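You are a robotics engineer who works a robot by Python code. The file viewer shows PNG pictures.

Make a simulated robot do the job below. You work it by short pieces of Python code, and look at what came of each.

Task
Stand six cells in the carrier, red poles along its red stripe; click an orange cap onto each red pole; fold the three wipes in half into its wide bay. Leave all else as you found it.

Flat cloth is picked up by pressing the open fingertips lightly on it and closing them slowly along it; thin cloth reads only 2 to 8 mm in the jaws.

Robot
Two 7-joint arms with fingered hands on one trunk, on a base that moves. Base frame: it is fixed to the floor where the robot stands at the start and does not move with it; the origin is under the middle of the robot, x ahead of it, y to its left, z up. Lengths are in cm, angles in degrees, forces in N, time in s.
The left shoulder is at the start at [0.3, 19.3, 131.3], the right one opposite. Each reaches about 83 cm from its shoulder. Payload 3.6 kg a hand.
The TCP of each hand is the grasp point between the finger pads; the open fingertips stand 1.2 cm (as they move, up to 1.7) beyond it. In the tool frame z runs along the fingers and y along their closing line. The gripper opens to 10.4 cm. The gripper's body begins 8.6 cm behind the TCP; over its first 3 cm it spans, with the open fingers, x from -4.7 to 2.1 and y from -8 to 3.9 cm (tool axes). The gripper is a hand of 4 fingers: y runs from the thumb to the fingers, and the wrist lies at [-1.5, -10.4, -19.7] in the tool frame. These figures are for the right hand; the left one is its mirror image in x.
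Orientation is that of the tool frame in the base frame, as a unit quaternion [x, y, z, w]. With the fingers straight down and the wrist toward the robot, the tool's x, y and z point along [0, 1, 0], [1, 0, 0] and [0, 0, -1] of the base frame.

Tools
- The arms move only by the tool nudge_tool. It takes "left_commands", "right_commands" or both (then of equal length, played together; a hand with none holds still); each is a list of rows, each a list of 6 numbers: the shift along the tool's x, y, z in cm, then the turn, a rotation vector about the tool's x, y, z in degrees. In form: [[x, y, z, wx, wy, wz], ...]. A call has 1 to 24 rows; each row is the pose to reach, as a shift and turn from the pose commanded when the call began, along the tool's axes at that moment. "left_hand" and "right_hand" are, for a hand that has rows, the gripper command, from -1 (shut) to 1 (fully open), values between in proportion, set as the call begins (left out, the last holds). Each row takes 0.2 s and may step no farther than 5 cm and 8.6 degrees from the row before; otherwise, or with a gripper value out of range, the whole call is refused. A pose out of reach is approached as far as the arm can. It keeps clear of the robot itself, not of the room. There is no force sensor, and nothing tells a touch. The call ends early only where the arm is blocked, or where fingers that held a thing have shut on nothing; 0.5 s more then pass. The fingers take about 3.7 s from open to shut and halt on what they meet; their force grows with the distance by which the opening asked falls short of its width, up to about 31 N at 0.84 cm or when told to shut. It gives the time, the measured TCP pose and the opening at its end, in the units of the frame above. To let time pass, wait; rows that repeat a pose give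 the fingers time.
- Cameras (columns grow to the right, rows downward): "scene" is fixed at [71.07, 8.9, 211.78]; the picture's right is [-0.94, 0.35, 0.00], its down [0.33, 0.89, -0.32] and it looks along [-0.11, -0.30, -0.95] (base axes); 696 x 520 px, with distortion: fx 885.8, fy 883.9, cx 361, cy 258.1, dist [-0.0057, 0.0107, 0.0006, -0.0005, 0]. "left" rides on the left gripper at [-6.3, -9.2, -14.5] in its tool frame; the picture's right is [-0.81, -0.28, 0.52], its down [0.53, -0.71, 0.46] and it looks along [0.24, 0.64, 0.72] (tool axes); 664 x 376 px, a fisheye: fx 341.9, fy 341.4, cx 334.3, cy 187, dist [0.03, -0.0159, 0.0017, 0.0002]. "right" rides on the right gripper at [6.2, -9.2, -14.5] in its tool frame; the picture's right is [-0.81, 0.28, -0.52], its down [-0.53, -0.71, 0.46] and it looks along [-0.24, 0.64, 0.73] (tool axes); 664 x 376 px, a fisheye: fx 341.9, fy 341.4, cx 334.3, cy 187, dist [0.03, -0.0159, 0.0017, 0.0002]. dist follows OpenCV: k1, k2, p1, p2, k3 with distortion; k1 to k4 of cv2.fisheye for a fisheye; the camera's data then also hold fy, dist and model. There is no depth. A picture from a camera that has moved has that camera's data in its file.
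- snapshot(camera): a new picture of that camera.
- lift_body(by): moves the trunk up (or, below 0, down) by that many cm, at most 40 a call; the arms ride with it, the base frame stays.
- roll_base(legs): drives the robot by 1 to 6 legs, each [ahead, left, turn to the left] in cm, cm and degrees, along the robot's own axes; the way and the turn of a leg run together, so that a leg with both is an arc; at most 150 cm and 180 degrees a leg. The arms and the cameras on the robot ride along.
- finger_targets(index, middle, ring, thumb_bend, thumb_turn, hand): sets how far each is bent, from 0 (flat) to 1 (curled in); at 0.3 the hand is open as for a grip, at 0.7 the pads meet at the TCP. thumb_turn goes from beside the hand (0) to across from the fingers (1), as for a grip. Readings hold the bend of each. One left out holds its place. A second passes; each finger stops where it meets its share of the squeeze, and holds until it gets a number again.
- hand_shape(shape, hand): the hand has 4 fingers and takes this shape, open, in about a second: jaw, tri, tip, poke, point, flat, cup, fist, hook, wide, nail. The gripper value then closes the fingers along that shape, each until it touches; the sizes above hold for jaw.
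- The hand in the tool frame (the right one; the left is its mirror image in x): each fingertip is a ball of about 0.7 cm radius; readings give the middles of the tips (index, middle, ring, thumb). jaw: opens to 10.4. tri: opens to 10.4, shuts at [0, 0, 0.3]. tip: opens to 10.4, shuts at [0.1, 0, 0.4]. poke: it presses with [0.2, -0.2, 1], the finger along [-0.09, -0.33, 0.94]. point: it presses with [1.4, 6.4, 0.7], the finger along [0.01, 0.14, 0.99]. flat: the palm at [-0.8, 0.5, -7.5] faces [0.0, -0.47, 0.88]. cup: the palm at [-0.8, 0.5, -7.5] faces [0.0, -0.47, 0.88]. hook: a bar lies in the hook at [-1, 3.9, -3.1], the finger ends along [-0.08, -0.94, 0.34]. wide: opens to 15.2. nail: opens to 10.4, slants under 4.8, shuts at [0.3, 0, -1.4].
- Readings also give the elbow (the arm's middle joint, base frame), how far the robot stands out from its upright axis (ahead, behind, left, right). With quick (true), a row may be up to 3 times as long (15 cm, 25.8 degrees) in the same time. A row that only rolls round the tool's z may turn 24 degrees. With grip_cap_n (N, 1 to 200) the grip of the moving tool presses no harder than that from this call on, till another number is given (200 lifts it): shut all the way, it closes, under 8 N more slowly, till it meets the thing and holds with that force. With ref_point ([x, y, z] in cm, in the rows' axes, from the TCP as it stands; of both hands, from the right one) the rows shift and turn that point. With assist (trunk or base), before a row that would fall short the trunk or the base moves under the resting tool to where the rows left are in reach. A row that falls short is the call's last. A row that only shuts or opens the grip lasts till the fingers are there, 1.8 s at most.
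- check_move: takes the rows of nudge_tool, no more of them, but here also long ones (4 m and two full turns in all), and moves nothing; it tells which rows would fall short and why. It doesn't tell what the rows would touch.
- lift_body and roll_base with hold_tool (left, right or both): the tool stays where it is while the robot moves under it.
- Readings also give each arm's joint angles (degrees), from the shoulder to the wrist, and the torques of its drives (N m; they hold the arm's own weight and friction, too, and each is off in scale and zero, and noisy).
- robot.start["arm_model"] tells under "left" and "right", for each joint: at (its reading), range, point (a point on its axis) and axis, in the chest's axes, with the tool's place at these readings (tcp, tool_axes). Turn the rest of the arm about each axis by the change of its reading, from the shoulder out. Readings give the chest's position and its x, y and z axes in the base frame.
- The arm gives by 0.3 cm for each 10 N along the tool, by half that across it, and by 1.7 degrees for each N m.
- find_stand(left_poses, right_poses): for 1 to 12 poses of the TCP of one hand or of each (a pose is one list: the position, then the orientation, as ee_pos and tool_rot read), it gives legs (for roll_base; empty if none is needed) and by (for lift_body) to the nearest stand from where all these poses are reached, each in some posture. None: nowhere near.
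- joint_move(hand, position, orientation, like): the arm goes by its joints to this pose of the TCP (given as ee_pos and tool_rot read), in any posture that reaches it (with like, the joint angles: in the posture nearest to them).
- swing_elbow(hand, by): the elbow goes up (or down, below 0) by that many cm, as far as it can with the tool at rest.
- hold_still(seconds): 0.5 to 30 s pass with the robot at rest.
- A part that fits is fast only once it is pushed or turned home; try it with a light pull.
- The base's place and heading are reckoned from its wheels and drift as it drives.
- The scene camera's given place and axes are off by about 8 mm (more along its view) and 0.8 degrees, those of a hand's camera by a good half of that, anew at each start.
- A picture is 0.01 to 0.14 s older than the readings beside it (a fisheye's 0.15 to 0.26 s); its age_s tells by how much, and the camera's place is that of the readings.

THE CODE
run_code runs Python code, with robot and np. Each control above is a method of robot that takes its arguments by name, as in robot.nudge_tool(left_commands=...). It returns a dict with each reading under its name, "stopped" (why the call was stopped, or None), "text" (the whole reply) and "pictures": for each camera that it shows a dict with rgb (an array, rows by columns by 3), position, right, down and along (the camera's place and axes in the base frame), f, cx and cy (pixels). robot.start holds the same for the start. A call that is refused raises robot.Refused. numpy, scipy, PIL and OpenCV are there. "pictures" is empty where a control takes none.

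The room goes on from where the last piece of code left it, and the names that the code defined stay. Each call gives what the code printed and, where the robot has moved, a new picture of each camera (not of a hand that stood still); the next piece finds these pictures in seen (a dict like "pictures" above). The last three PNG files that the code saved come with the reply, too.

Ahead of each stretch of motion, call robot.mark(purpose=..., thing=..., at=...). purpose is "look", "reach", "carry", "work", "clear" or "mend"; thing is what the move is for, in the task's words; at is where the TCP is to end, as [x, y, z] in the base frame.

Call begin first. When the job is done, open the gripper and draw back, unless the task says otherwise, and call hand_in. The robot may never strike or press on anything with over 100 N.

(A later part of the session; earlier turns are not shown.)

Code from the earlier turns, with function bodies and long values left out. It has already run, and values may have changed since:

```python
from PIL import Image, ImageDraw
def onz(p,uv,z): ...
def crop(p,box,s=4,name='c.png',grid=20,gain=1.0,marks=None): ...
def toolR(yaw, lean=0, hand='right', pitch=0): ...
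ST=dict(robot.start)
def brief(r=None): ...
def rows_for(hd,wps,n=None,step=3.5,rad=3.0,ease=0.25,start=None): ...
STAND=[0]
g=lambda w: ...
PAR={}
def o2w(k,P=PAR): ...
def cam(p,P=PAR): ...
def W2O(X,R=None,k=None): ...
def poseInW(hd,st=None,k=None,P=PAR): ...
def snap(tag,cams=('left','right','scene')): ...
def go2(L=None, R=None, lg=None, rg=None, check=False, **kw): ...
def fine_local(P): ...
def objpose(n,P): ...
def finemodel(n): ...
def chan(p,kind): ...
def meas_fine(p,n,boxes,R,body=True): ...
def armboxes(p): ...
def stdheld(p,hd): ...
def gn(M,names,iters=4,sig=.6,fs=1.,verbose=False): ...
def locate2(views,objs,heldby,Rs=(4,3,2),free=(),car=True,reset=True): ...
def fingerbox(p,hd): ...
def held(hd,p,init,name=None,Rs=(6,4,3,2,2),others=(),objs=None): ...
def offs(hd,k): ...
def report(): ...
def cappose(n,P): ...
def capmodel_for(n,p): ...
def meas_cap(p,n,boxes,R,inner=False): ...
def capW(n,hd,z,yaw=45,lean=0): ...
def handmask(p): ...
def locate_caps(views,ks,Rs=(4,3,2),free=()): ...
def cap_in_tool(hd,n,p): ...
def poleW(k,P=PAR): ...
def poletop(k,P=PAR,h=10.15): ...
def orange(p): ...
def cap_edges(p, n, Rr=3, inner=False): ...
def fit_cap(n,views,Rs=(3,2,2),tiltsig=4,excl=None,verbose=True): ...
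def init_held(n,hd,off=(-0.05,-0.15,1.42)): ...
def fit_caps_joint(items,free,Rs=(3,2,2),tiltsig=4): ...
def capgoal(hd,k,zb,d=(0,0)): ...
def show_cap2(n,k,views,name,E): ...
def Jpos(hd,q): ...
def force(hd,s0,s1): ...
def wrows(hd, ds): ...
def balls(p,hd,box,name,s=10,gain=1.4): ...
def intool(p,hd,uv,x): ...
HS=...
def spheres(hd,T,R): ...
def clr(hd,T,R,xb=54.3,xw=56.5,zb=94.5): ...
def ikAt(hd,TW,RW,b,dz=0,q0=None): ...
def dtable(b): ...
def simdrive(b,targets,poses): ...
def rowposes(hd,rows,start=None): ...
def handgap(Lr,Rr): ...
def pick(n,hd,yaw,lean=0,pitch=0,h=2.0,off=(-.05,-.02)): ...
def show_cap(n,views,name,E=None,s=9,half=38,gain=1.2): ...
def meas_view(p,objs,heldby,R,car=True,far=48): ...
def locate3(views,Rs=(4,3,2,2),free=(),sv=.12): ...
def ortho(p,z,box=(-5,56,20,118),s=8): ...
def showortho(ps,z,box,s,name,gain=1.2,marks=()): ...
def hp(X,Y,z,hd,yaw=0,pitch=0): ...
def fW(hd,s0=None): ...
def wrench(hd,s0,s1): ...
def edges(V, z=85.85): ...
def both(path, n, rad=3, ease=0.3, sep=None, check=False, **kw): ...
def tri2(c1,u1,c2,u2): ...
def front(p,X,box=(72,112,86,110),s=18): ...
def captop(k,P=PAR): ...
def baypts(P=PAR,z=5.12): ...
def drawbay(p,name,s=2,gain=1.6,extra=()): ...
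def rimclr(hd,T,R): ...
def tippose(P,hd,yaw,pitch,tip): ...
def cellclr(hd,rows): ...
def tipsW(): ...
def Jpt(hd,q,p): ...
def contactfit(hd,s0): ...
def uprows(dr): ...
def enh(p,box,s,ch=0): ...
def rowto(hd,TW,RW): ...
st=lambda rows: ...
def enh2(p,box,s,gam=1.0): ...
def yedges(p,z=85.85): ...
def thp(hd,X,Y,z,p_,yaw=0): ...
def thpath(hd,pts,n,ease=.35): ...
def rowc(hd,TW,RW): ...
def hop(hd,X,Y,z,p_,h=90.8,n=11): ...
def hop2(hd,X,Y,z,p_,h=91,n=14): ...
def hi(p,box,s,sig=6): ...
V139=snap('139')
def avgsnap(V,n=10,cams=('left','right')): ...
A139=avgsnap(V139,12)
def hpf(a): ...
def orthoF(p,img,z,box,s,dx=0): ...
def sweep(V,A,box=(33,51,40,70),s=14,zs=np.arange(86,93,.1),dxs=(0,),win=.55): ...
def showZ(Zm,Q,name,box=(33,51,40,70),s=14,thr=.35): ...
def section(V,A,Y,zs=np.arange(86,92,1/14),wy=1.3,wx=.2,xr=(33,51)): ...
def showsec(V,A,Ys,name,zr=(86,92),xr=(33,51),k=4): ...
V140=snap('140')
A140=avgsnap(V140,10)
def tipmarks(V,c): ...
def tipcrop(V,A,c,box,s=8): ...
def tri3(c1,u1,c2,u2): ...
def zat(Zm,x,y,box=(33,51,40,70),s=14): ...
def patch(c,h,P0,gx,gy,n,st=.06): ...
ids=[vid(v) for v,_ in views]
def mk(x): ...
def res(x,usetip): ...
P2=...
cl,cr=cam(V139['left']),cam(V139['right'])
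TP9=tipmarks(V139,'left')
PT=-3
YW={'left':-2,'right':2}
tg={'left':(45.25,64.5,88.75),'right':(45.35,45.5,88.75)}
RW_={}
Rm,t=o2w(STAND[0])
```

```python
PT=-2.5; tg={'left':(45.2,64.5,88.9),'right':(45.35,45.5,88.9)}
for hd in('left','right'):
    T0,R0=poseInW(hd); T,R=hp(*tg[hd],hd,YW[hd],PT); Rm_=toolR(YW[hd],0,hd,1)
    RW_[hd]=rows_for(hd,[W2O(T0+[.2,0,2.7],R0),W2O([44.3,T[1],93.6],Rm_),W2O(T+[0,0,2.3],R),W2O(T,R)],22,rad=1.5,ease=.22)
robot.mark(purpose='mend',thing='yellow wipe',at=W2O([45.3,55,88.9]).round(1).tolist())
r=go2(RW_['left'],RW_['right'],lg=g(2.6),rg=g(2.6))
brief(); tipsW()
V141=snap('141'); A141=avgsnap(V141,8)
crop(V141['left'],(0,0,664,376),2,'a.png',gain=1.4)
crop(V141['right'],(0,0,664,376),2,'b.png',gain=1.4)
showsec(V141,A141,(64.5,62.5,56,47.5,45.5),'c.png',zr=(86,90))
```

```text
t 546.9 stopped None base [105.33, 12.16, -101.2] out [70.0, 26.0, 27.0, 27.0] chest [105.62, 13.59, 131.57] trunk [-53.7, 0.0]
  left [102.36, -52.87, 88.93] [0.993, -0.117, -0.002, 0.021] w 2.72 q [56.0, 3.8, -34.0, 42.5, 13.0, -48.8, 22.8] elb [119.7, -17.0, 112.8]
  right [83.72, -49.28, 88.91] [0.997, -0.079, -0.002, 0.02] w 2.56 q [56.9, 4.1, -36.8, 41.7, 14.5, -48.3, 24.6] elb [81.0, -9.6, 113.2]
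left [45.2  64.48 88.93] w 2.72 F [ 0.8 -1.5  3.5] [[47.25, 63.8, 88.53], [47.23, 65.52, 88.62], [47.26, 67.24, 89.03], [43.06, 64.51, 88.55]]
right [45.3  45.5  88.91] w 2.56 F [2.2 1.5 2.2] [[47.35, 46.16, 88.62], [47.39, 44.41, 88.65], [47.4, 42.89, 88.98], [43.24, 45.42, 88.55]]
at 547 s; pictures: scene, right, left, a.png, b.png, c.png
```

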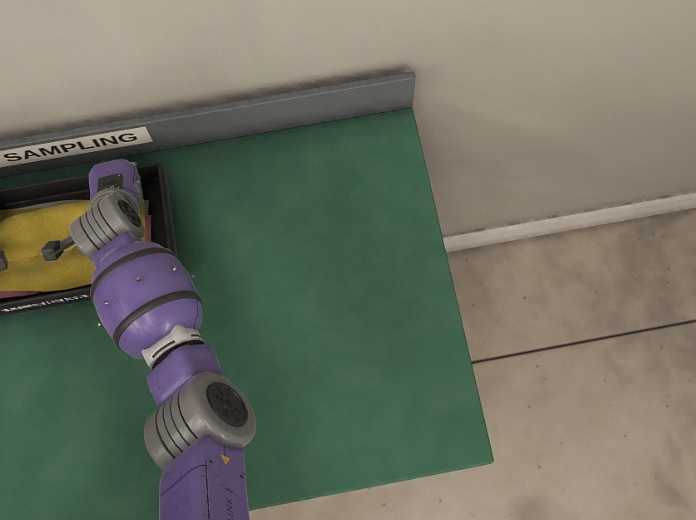

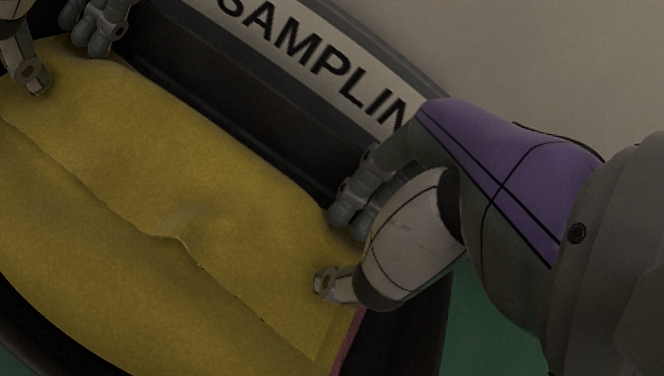

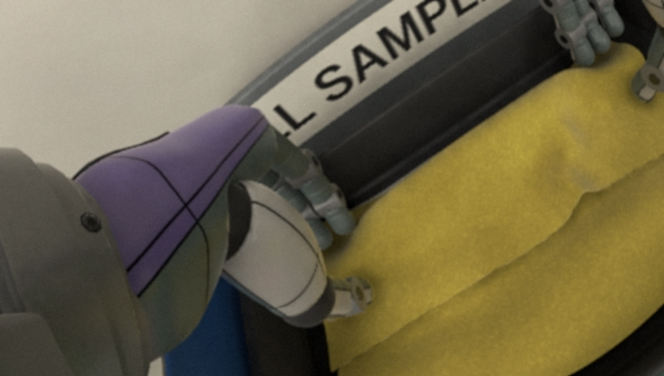

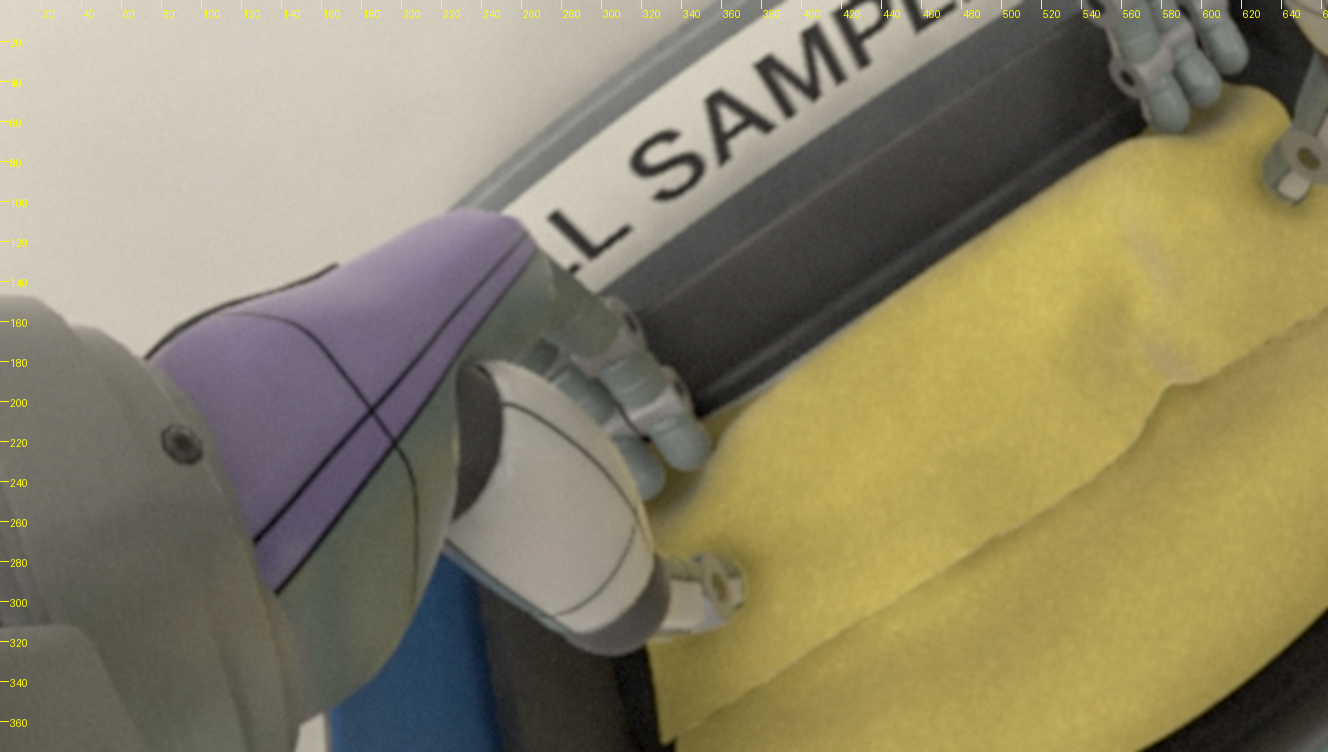

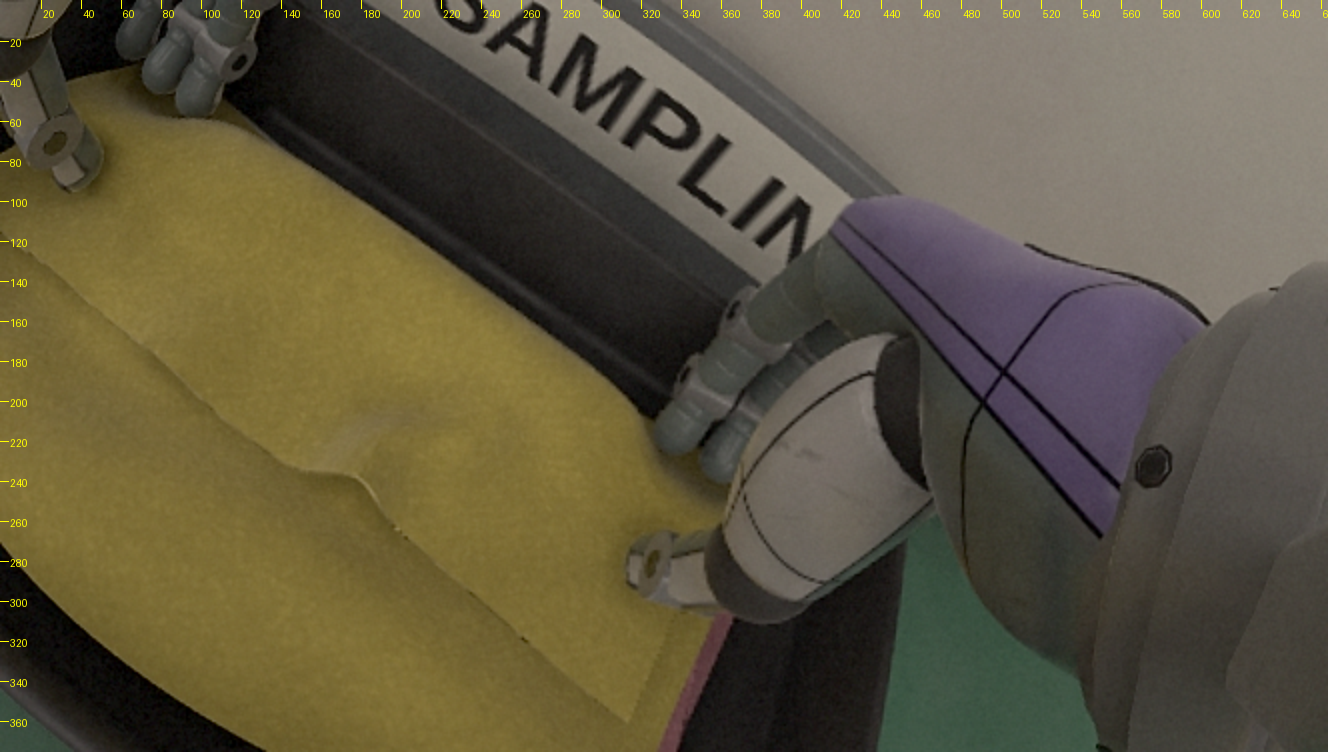

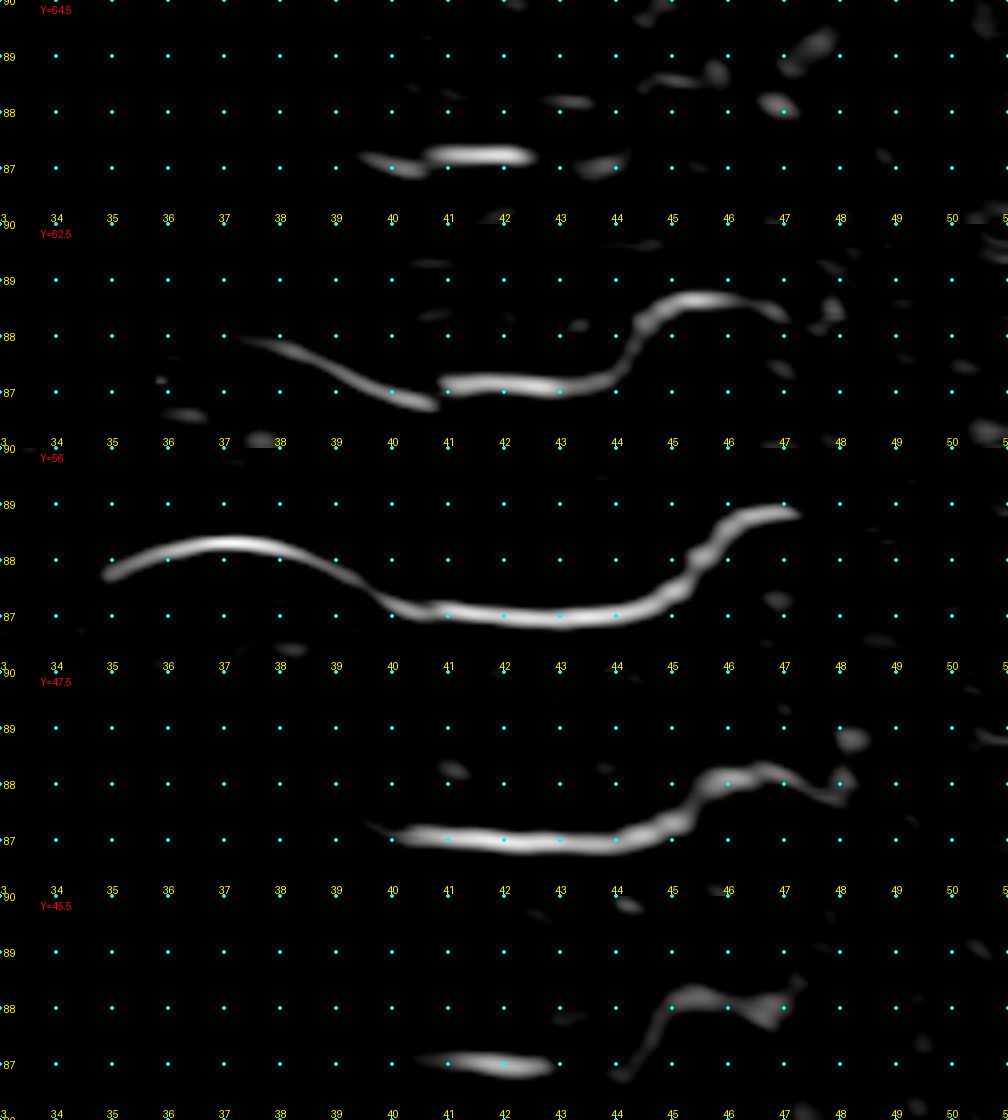

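```python
Image.fromarray(np.vstack([np.hstack([tipcrop(V141,A141,'left',(300,190,390,320),6),tipcrop(V141,A141,'left',(564,0,664,130),6)]),np.hstack([tipcrop(V141,A141,'right',(10,0,110,130),6),tipcrop(V141,A141,'right',(300,190,390,320),6)])])).save('a.png')
cl,cr=cam(V141['left']),cam(V141['right']); TP1=tipmarks(V141,'left')
Image.fromarray(np.hstack([hi(dict(rgb=A141['left']),(480,20,664,200),4),hi(dict(rgb=A141['right']),(0,10,184,190),4)])).save('b.png')
```

```text
at 547 s; pictures: t.png, a.png, b.png
```

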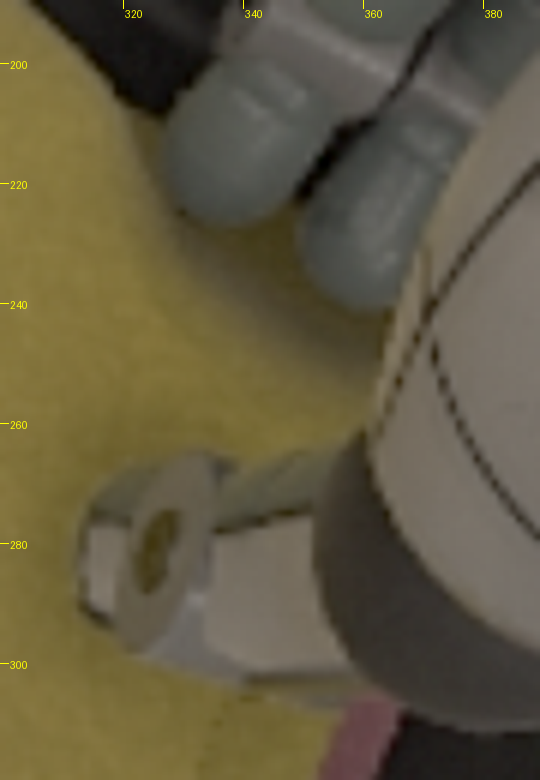

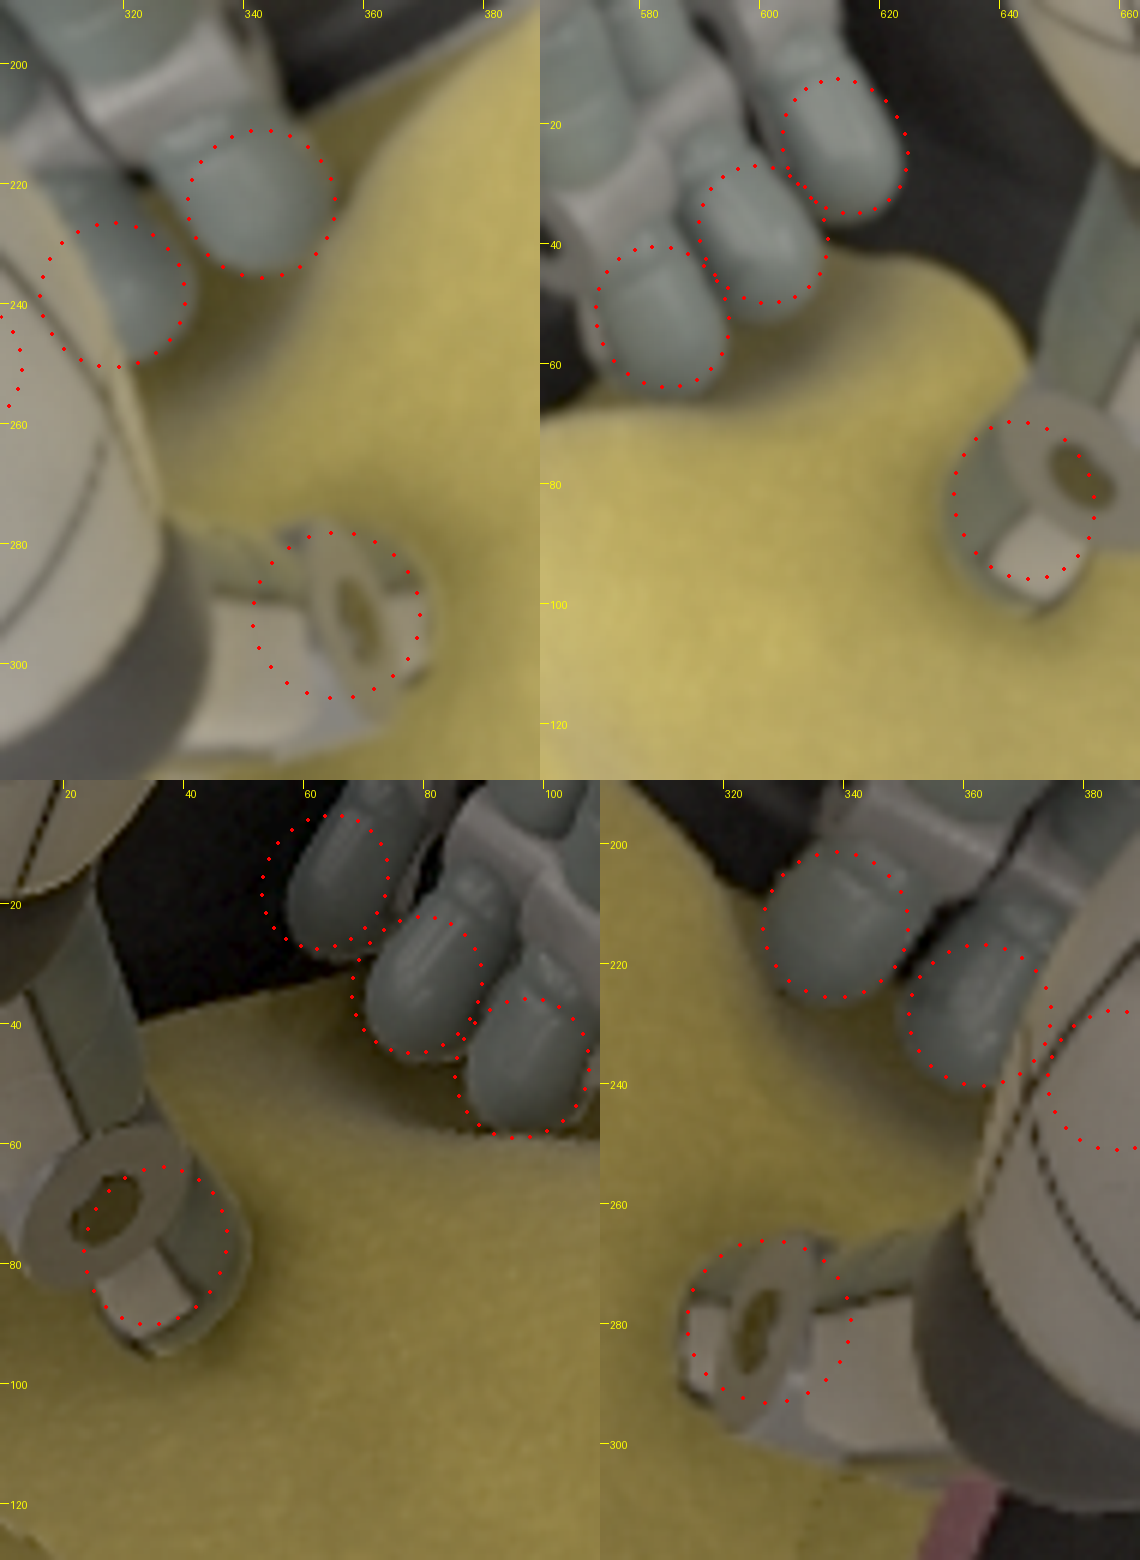

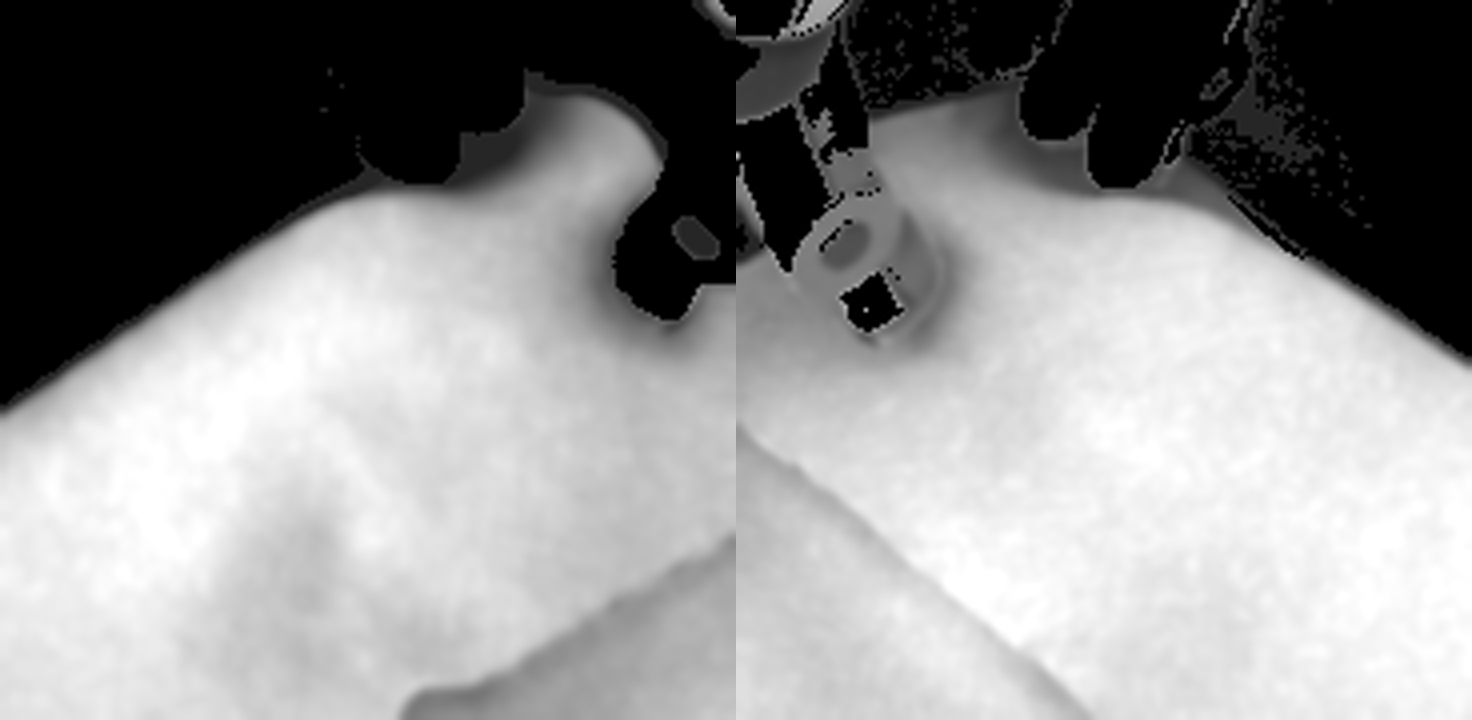

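```python
S0=dict(ST); RW_={}
for hd in('left','right'):
    T0,R0=poseInW(hd); rows=[]
    for dx,dz,pt_ in((0,-.15,-1.2),(.12,-.25,0),(.28,-.27,1),(.42,-.27,1.5),(.5,-.27,1.5),(.5,-.27,1.5),(.5,-.27,1.5)):
        rows.append(rowto(hd,T0+[dx,0,dz],toolR(YW[hd],0,hd,pt_)))
    RW_[hd]=rows
print(np.round(RW_['left'],2))
robot.mark(purpose='mend',thing='yellow wipe',at=W2O([45.8,55,88.6]).round(1).tolist())
r=go2(RW_['left'],RW_['right'],lg=-1,rg=-1)
brief(); tipsW()
V142=snap('142'); A142=avgsnap(V142,6)
crop(V142['left'],(0,0,664,376),2,'a.png',gain=1.4)
crop(V142['right'],(0,0,664,376),2,'b.png',gain=1.4)
showsec(V142,A142,(64.5,62.5,56,47.5,45.5),'c.png',zr=(86,91))
```

```text
[[-0.   -0.01  0.15  1.22 -0.05 -0.25]
 [ 0.    0.11  0.25  2.42 -0.05 -0.25]
 [ 0.01  0.27  0.28  3.42 -0.05 -0.25]
 [ 0.02  0.41  0.29  3.92 -0.05 -0.25]
 [ 0.02  0.49  0.29  3.92 -0.05 -0.25]
 [ 0.02  0.49  0.29  3.92 -0.05 -0.25]
 [ 0.02  0.49  0.29  3.92 -0.05 -0.25]]
t 548.7 stopped None base [105.33, 12.16, -101.2] out [69.0, 26.0, 26.0, 26.0] chest [105.62, 13.58, 131.57] trunk [-53.7, 0.0]
  left [102.25, -53.36, 88.66] [0.993, -0.114, -0.002, -0.013] w 0.0 q [62.0, 0.3, -33.0, 29.7, 16.7, -46.8, 18.5] elb [117.5, -18.4, 115.6]
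  right [83.67, -49.77, 88.65] [0.997, -0.079, 0.0, -0.01] w 0.0 q [62.5, 0.4, -36.0, 29.4, 17.8, -46.3, 20.2] elb [82.6, -11.6, 115.7]
left [45.71 64.47 88.66] w 0.0 F [-1.   1.6  0.3] [[46.02, 63.85, 88.22], [45.9, 65.48, 88.18], [45.79, 67.25, 88.68], [44.71, 64.41, 88.34]]
right [45.79 45.54 88.65] w 0.0 F [-1.3 -1.3  0.7] [[46.04, 46.44, 88.26], [46.07, 44.56, 88.26], [45.8, 42.77, 88.69], [45.12, 45.42, 88.32]]
at 549 s; pictures: scene, right, left, a.png, b.png, c.png
```

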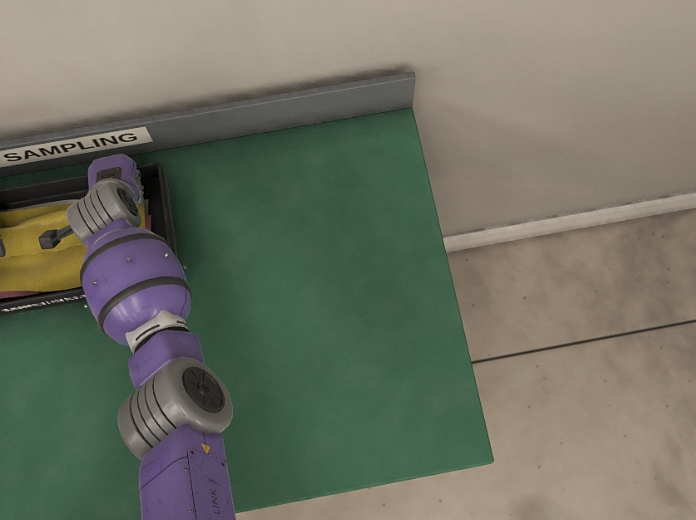

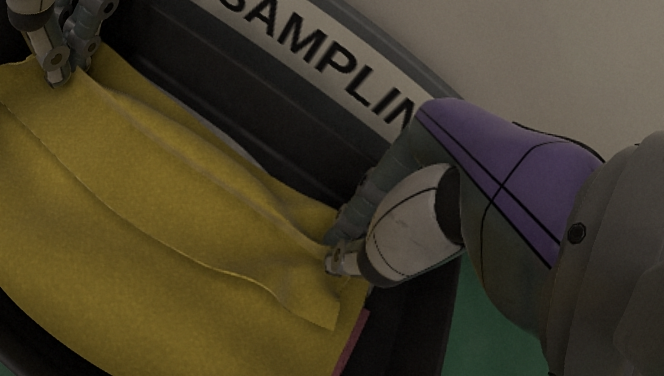

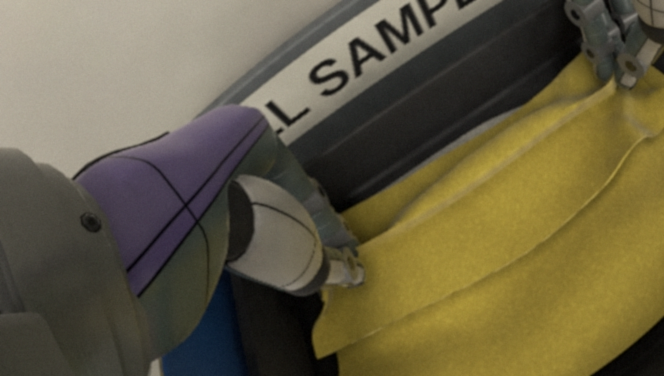

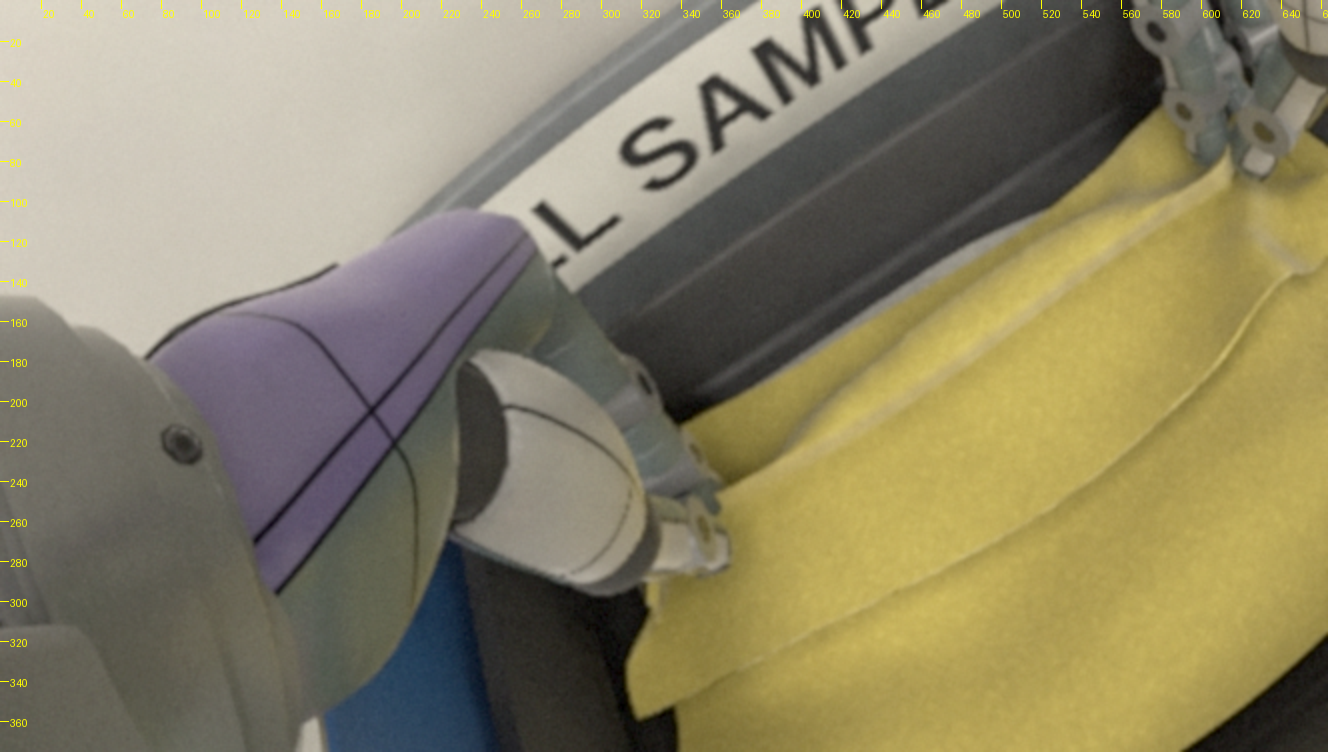

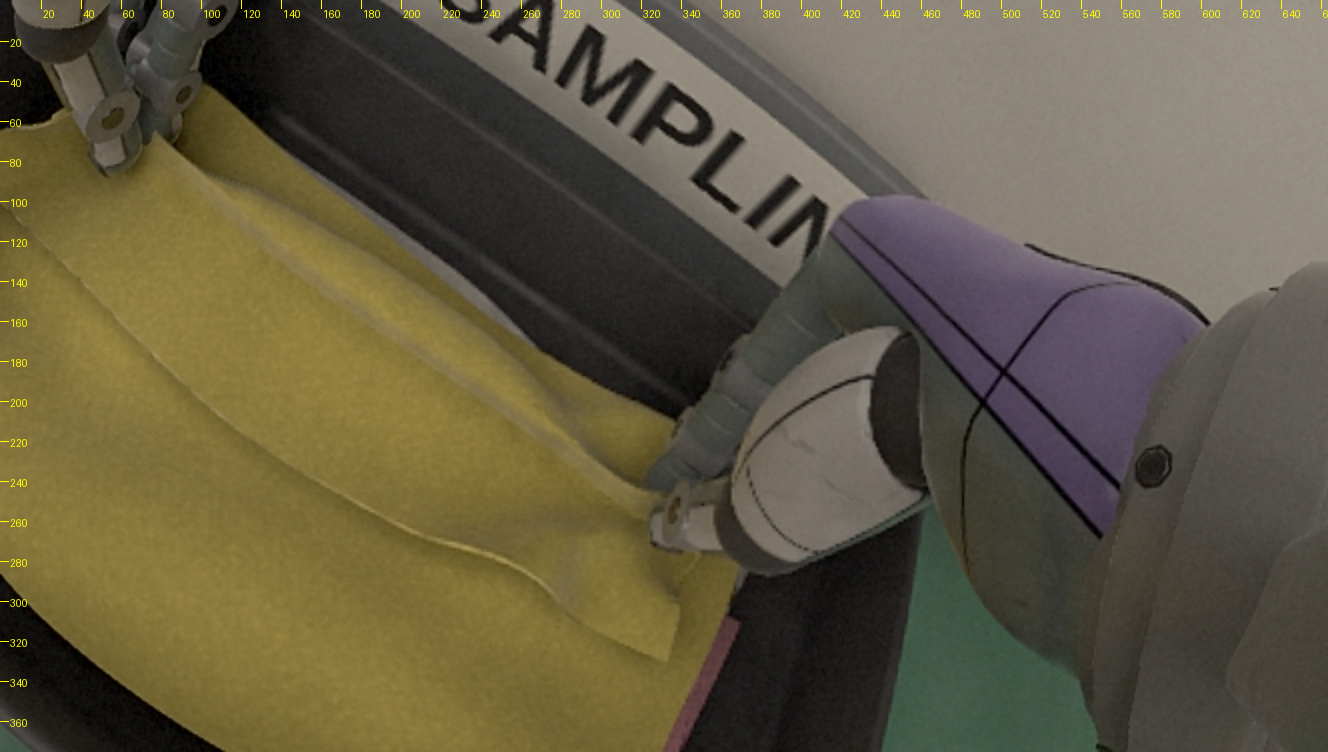

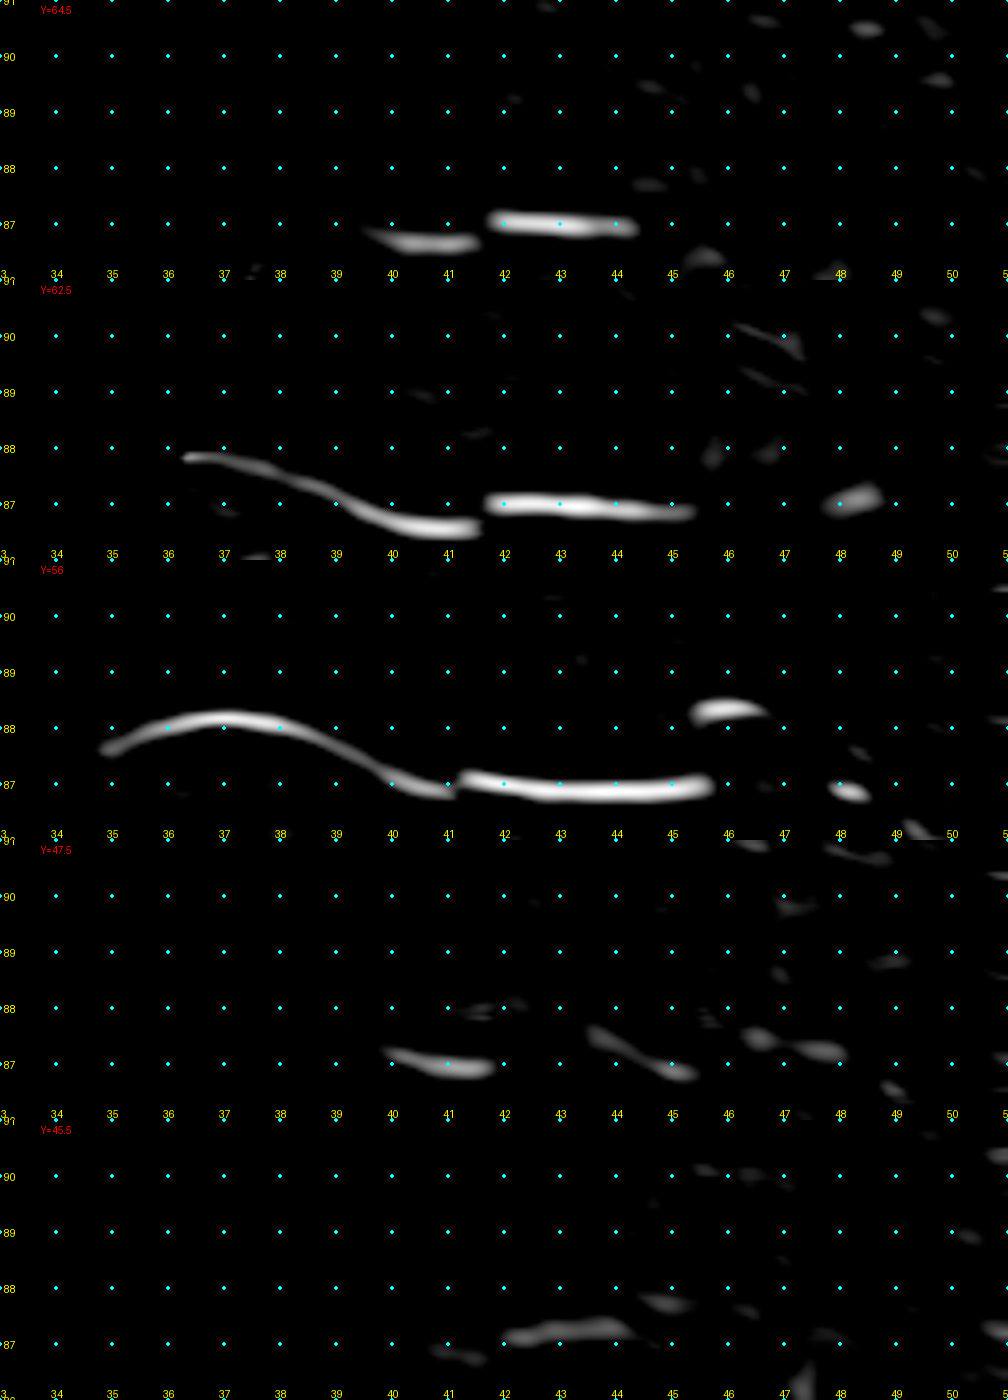

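```python
def both2(path,n,rad=1.5,ease=.3):
    # path: list of (dX,dYleft,dYright,dz,pitch) from where the hands stand
    out={}
    for hd in('left','right'):
        T0,_=poseInW(hd)
        out[hd]=rows_for(hd,[W2O(T0+[dx[hd=='right'] if isinstance(dx,tuple) else dx,dl if hd=='left' else dr,dz[hd=='right'] if isinstance(dz,tuple) else dz],toolR(YW[hd],0,hd,pt_)) for dx,dl,dr,dz,pt_ in path],n,rad=rad,ease=ease)
    return out['left'],out['right']
Lr,Rr=both2([(-.6,0,0,1.6,3),(-2.0,0,-.1,3.2,6),(-3.6,0,-.2,4.3,9)],10)
print(go2(Lr,Rr,check=True),handgap(Lr,Rr))
robot.mark(purpose='mend',thing='yellow wipe',at=W2O([42.1,55,93]).round(1).tolist())
r=go2(Lr,Rr)
brief(); tipsW()
V143=snap('143'); A143=avgsnap(V143,6)
crop(V143['left'],(0,0,664,376),2,'a.png',gain=1.4)
crop(V143['right'],(0,0,664,376),2,'b.png',gain=1.4)
showsec(V143,A143,(64.5,61,56,49,45.5),'c.png',zr=(86,94),k=3)
```

```text
10 rows: every row is in reach
True [2.2 2.2 2.2 2.1 2.1 2.2 2.2 2.2 2.2 2.2]
t 551.5 stopped None base [105.33, 12.16, -101.2] out [67.0, 26.0, 28.0, 28.0] chest [105.62, 13.58, 131.57] trunk [-53.7, 0.0]
  left [102.88, -49.77, 92.94] [0.99, -0.114, 0.011, -0.077] w 0.0 q [58.3, 4.8, -32.4, 50.4, 18.1, -69.0, 20.3] elb [120.2, -17.8, 113.9]
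  right [84.25, -46.26, 92.93] [0.994, -0.081, 0.011, -0.076] w 0.0 q [59.1, 5.6, -34.6, 49.8, 20.6, -68.0, 21.5] elb [79.9, -10.1, 114.2]
left [42.06 64.39 92.94] w 0.0 F [-0.5  3.8  0.4] [[42.57, 64.04, 92.29], [42.28, 65.39, 92.46], [42.15, 67.17, 92.99], [41.3, 64.37, 92.68]]
right [42.23 45.43 92.93] w 0.0 F [-2.7 -4.3  1.7] [[42.59, 46.0, 92.38], [42.47, 44.19, 92.44], [42.24, 42.66, 92.95], [41.48, 45.16, 92.72]]
at 552 s; pictures: scene, right, left, a.png, b.png, c.png
```

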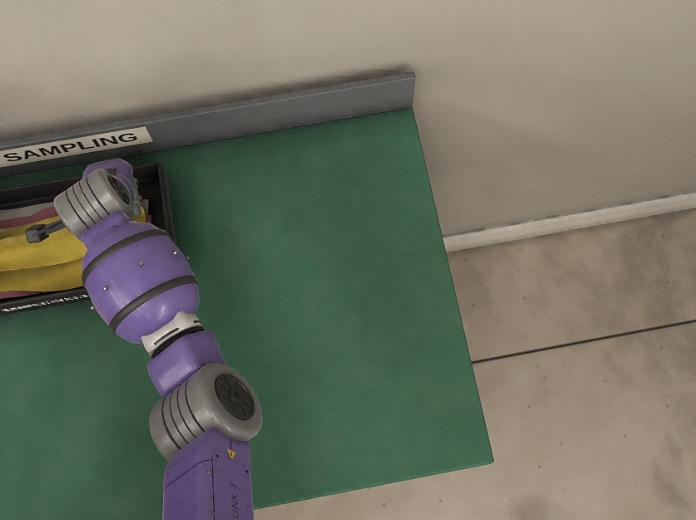

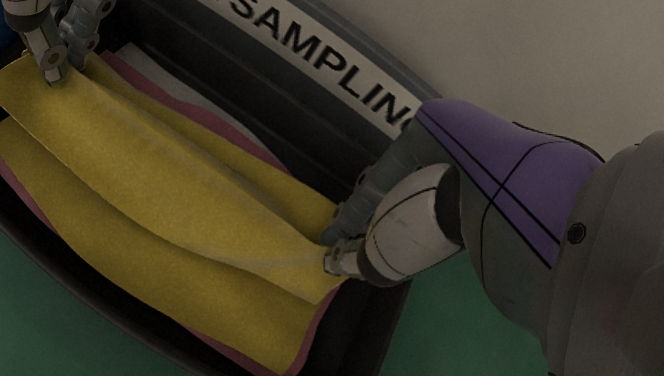

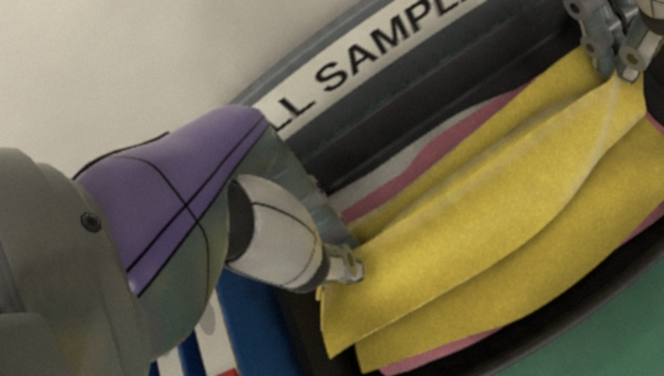

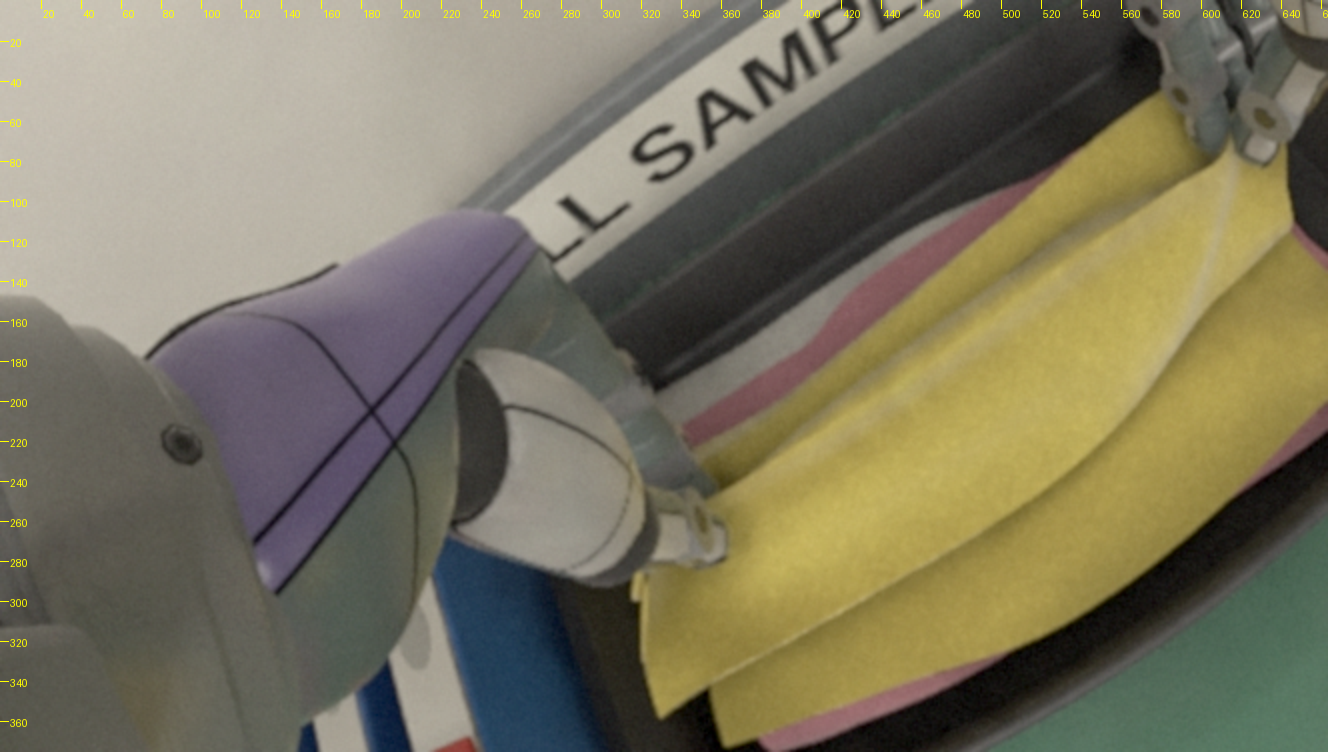

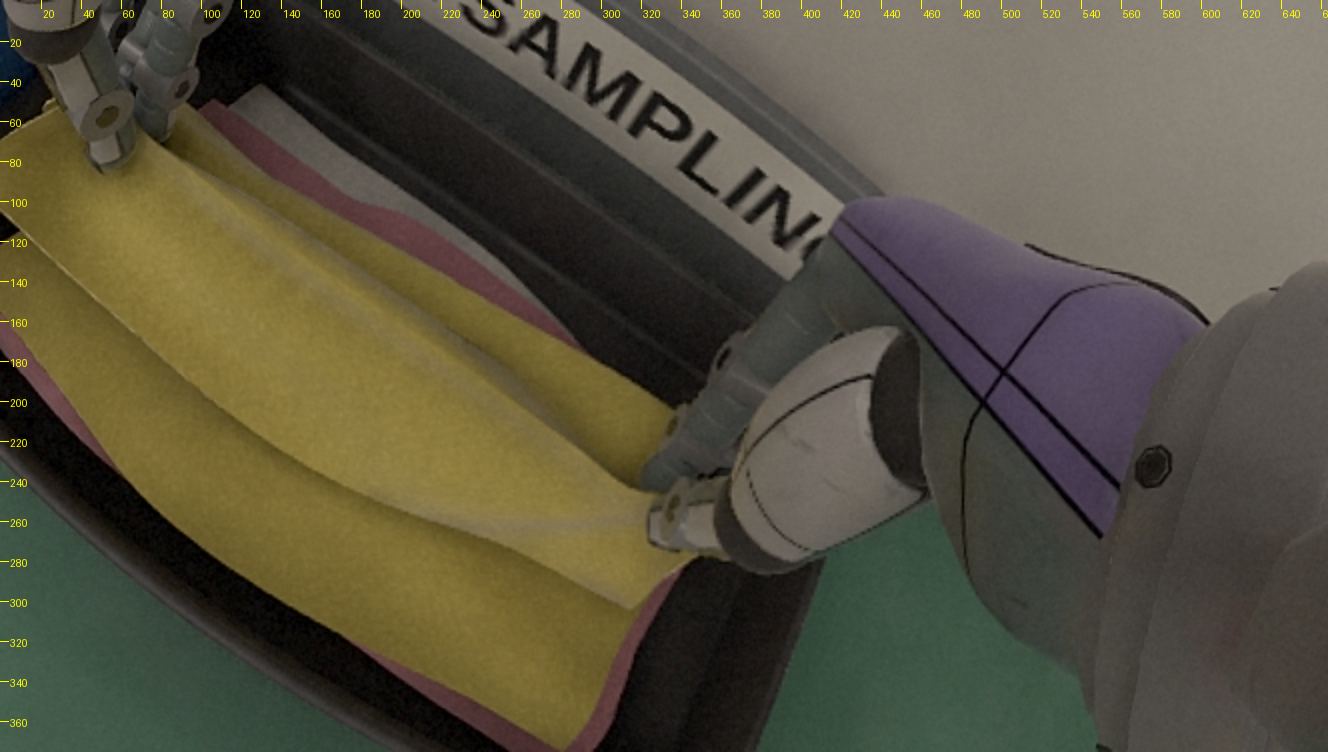

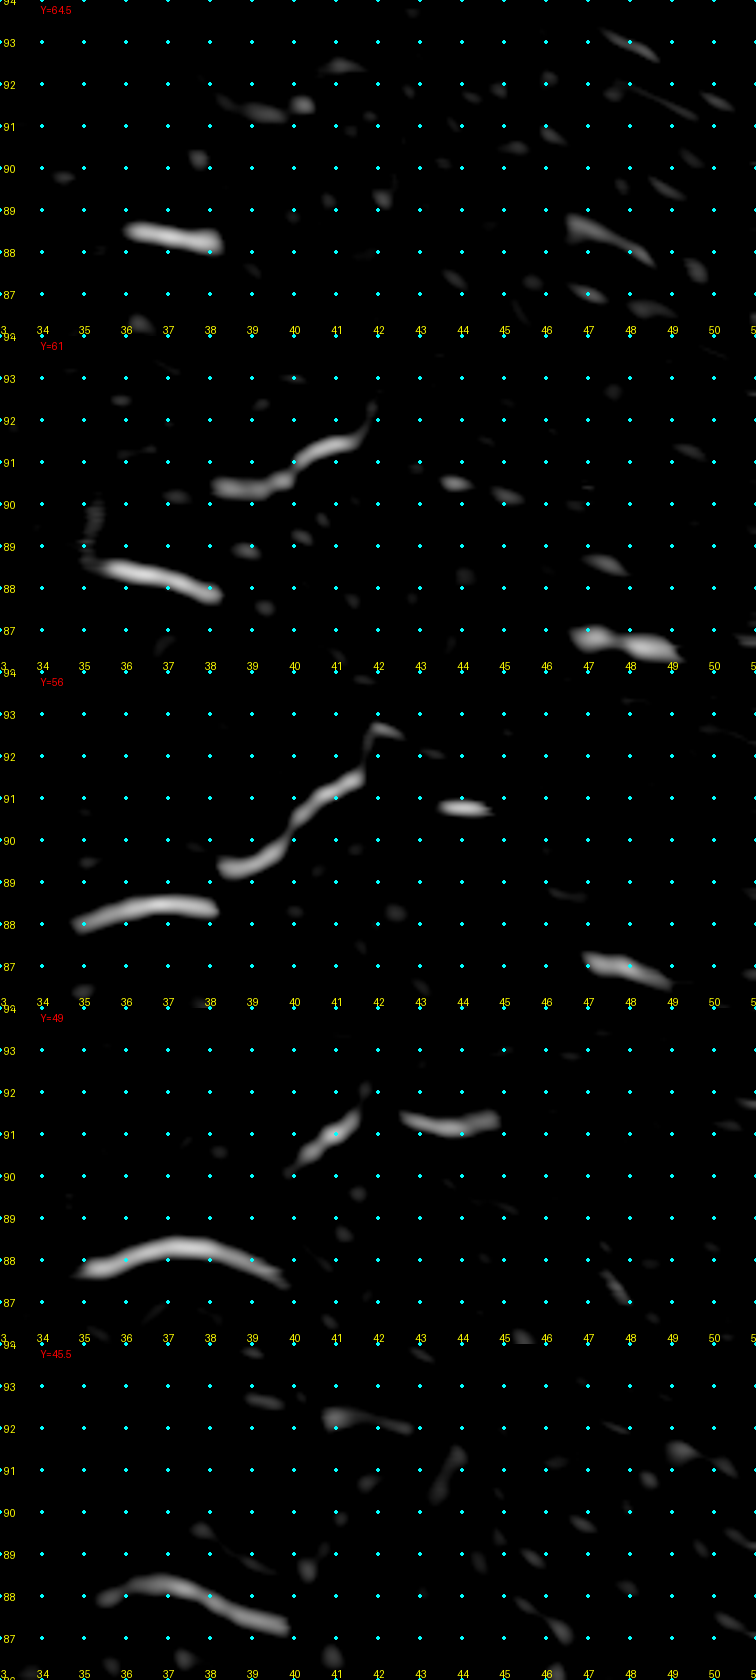

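```python
cl,cr,cs=cam(V143['left']),cam(V143['right']),cam(V143['scene'])
print('top R',tri3(cl,(645,114),cr,(315,303.5)))
print('bot R',onz(cr,np.array((281,376.)),87.8).round(1),'bot L',onz(cl,np.array((362,373.)),88.4).round(1))
for z in(90,91,92): print('top L',z,onz(cl,np.array((330,358.)),z).round(1))
showsec(V143,A143,(66.5,63,59,53,51,47.3),'a.png',zr=(86,94),k=2)
crop(V143['scene'],(0,170,190,320),6,'b.png',gain=1.3)
Image.fromarray(np.hstack([hi(dict(rgb=A143['left']),(480,20,664,220),4),hi(dict(rgb=A143['right']),(200,170,384,370),4)])).save('c.png')
```

```text
top R (array([39.85, 43.73, 88.48]), np.float64(0.025987607932458974))
bot R [34.8 43.5 87.8] bot L [36.3 68.  88.4]
top L 90 [37.8 68.8 90. ]
top L 91 [37.7 68.2 91. ]
top L 92 [37.6 67.7 92. ]
at 552 s; pictures: a.png, b.png, c.png
```

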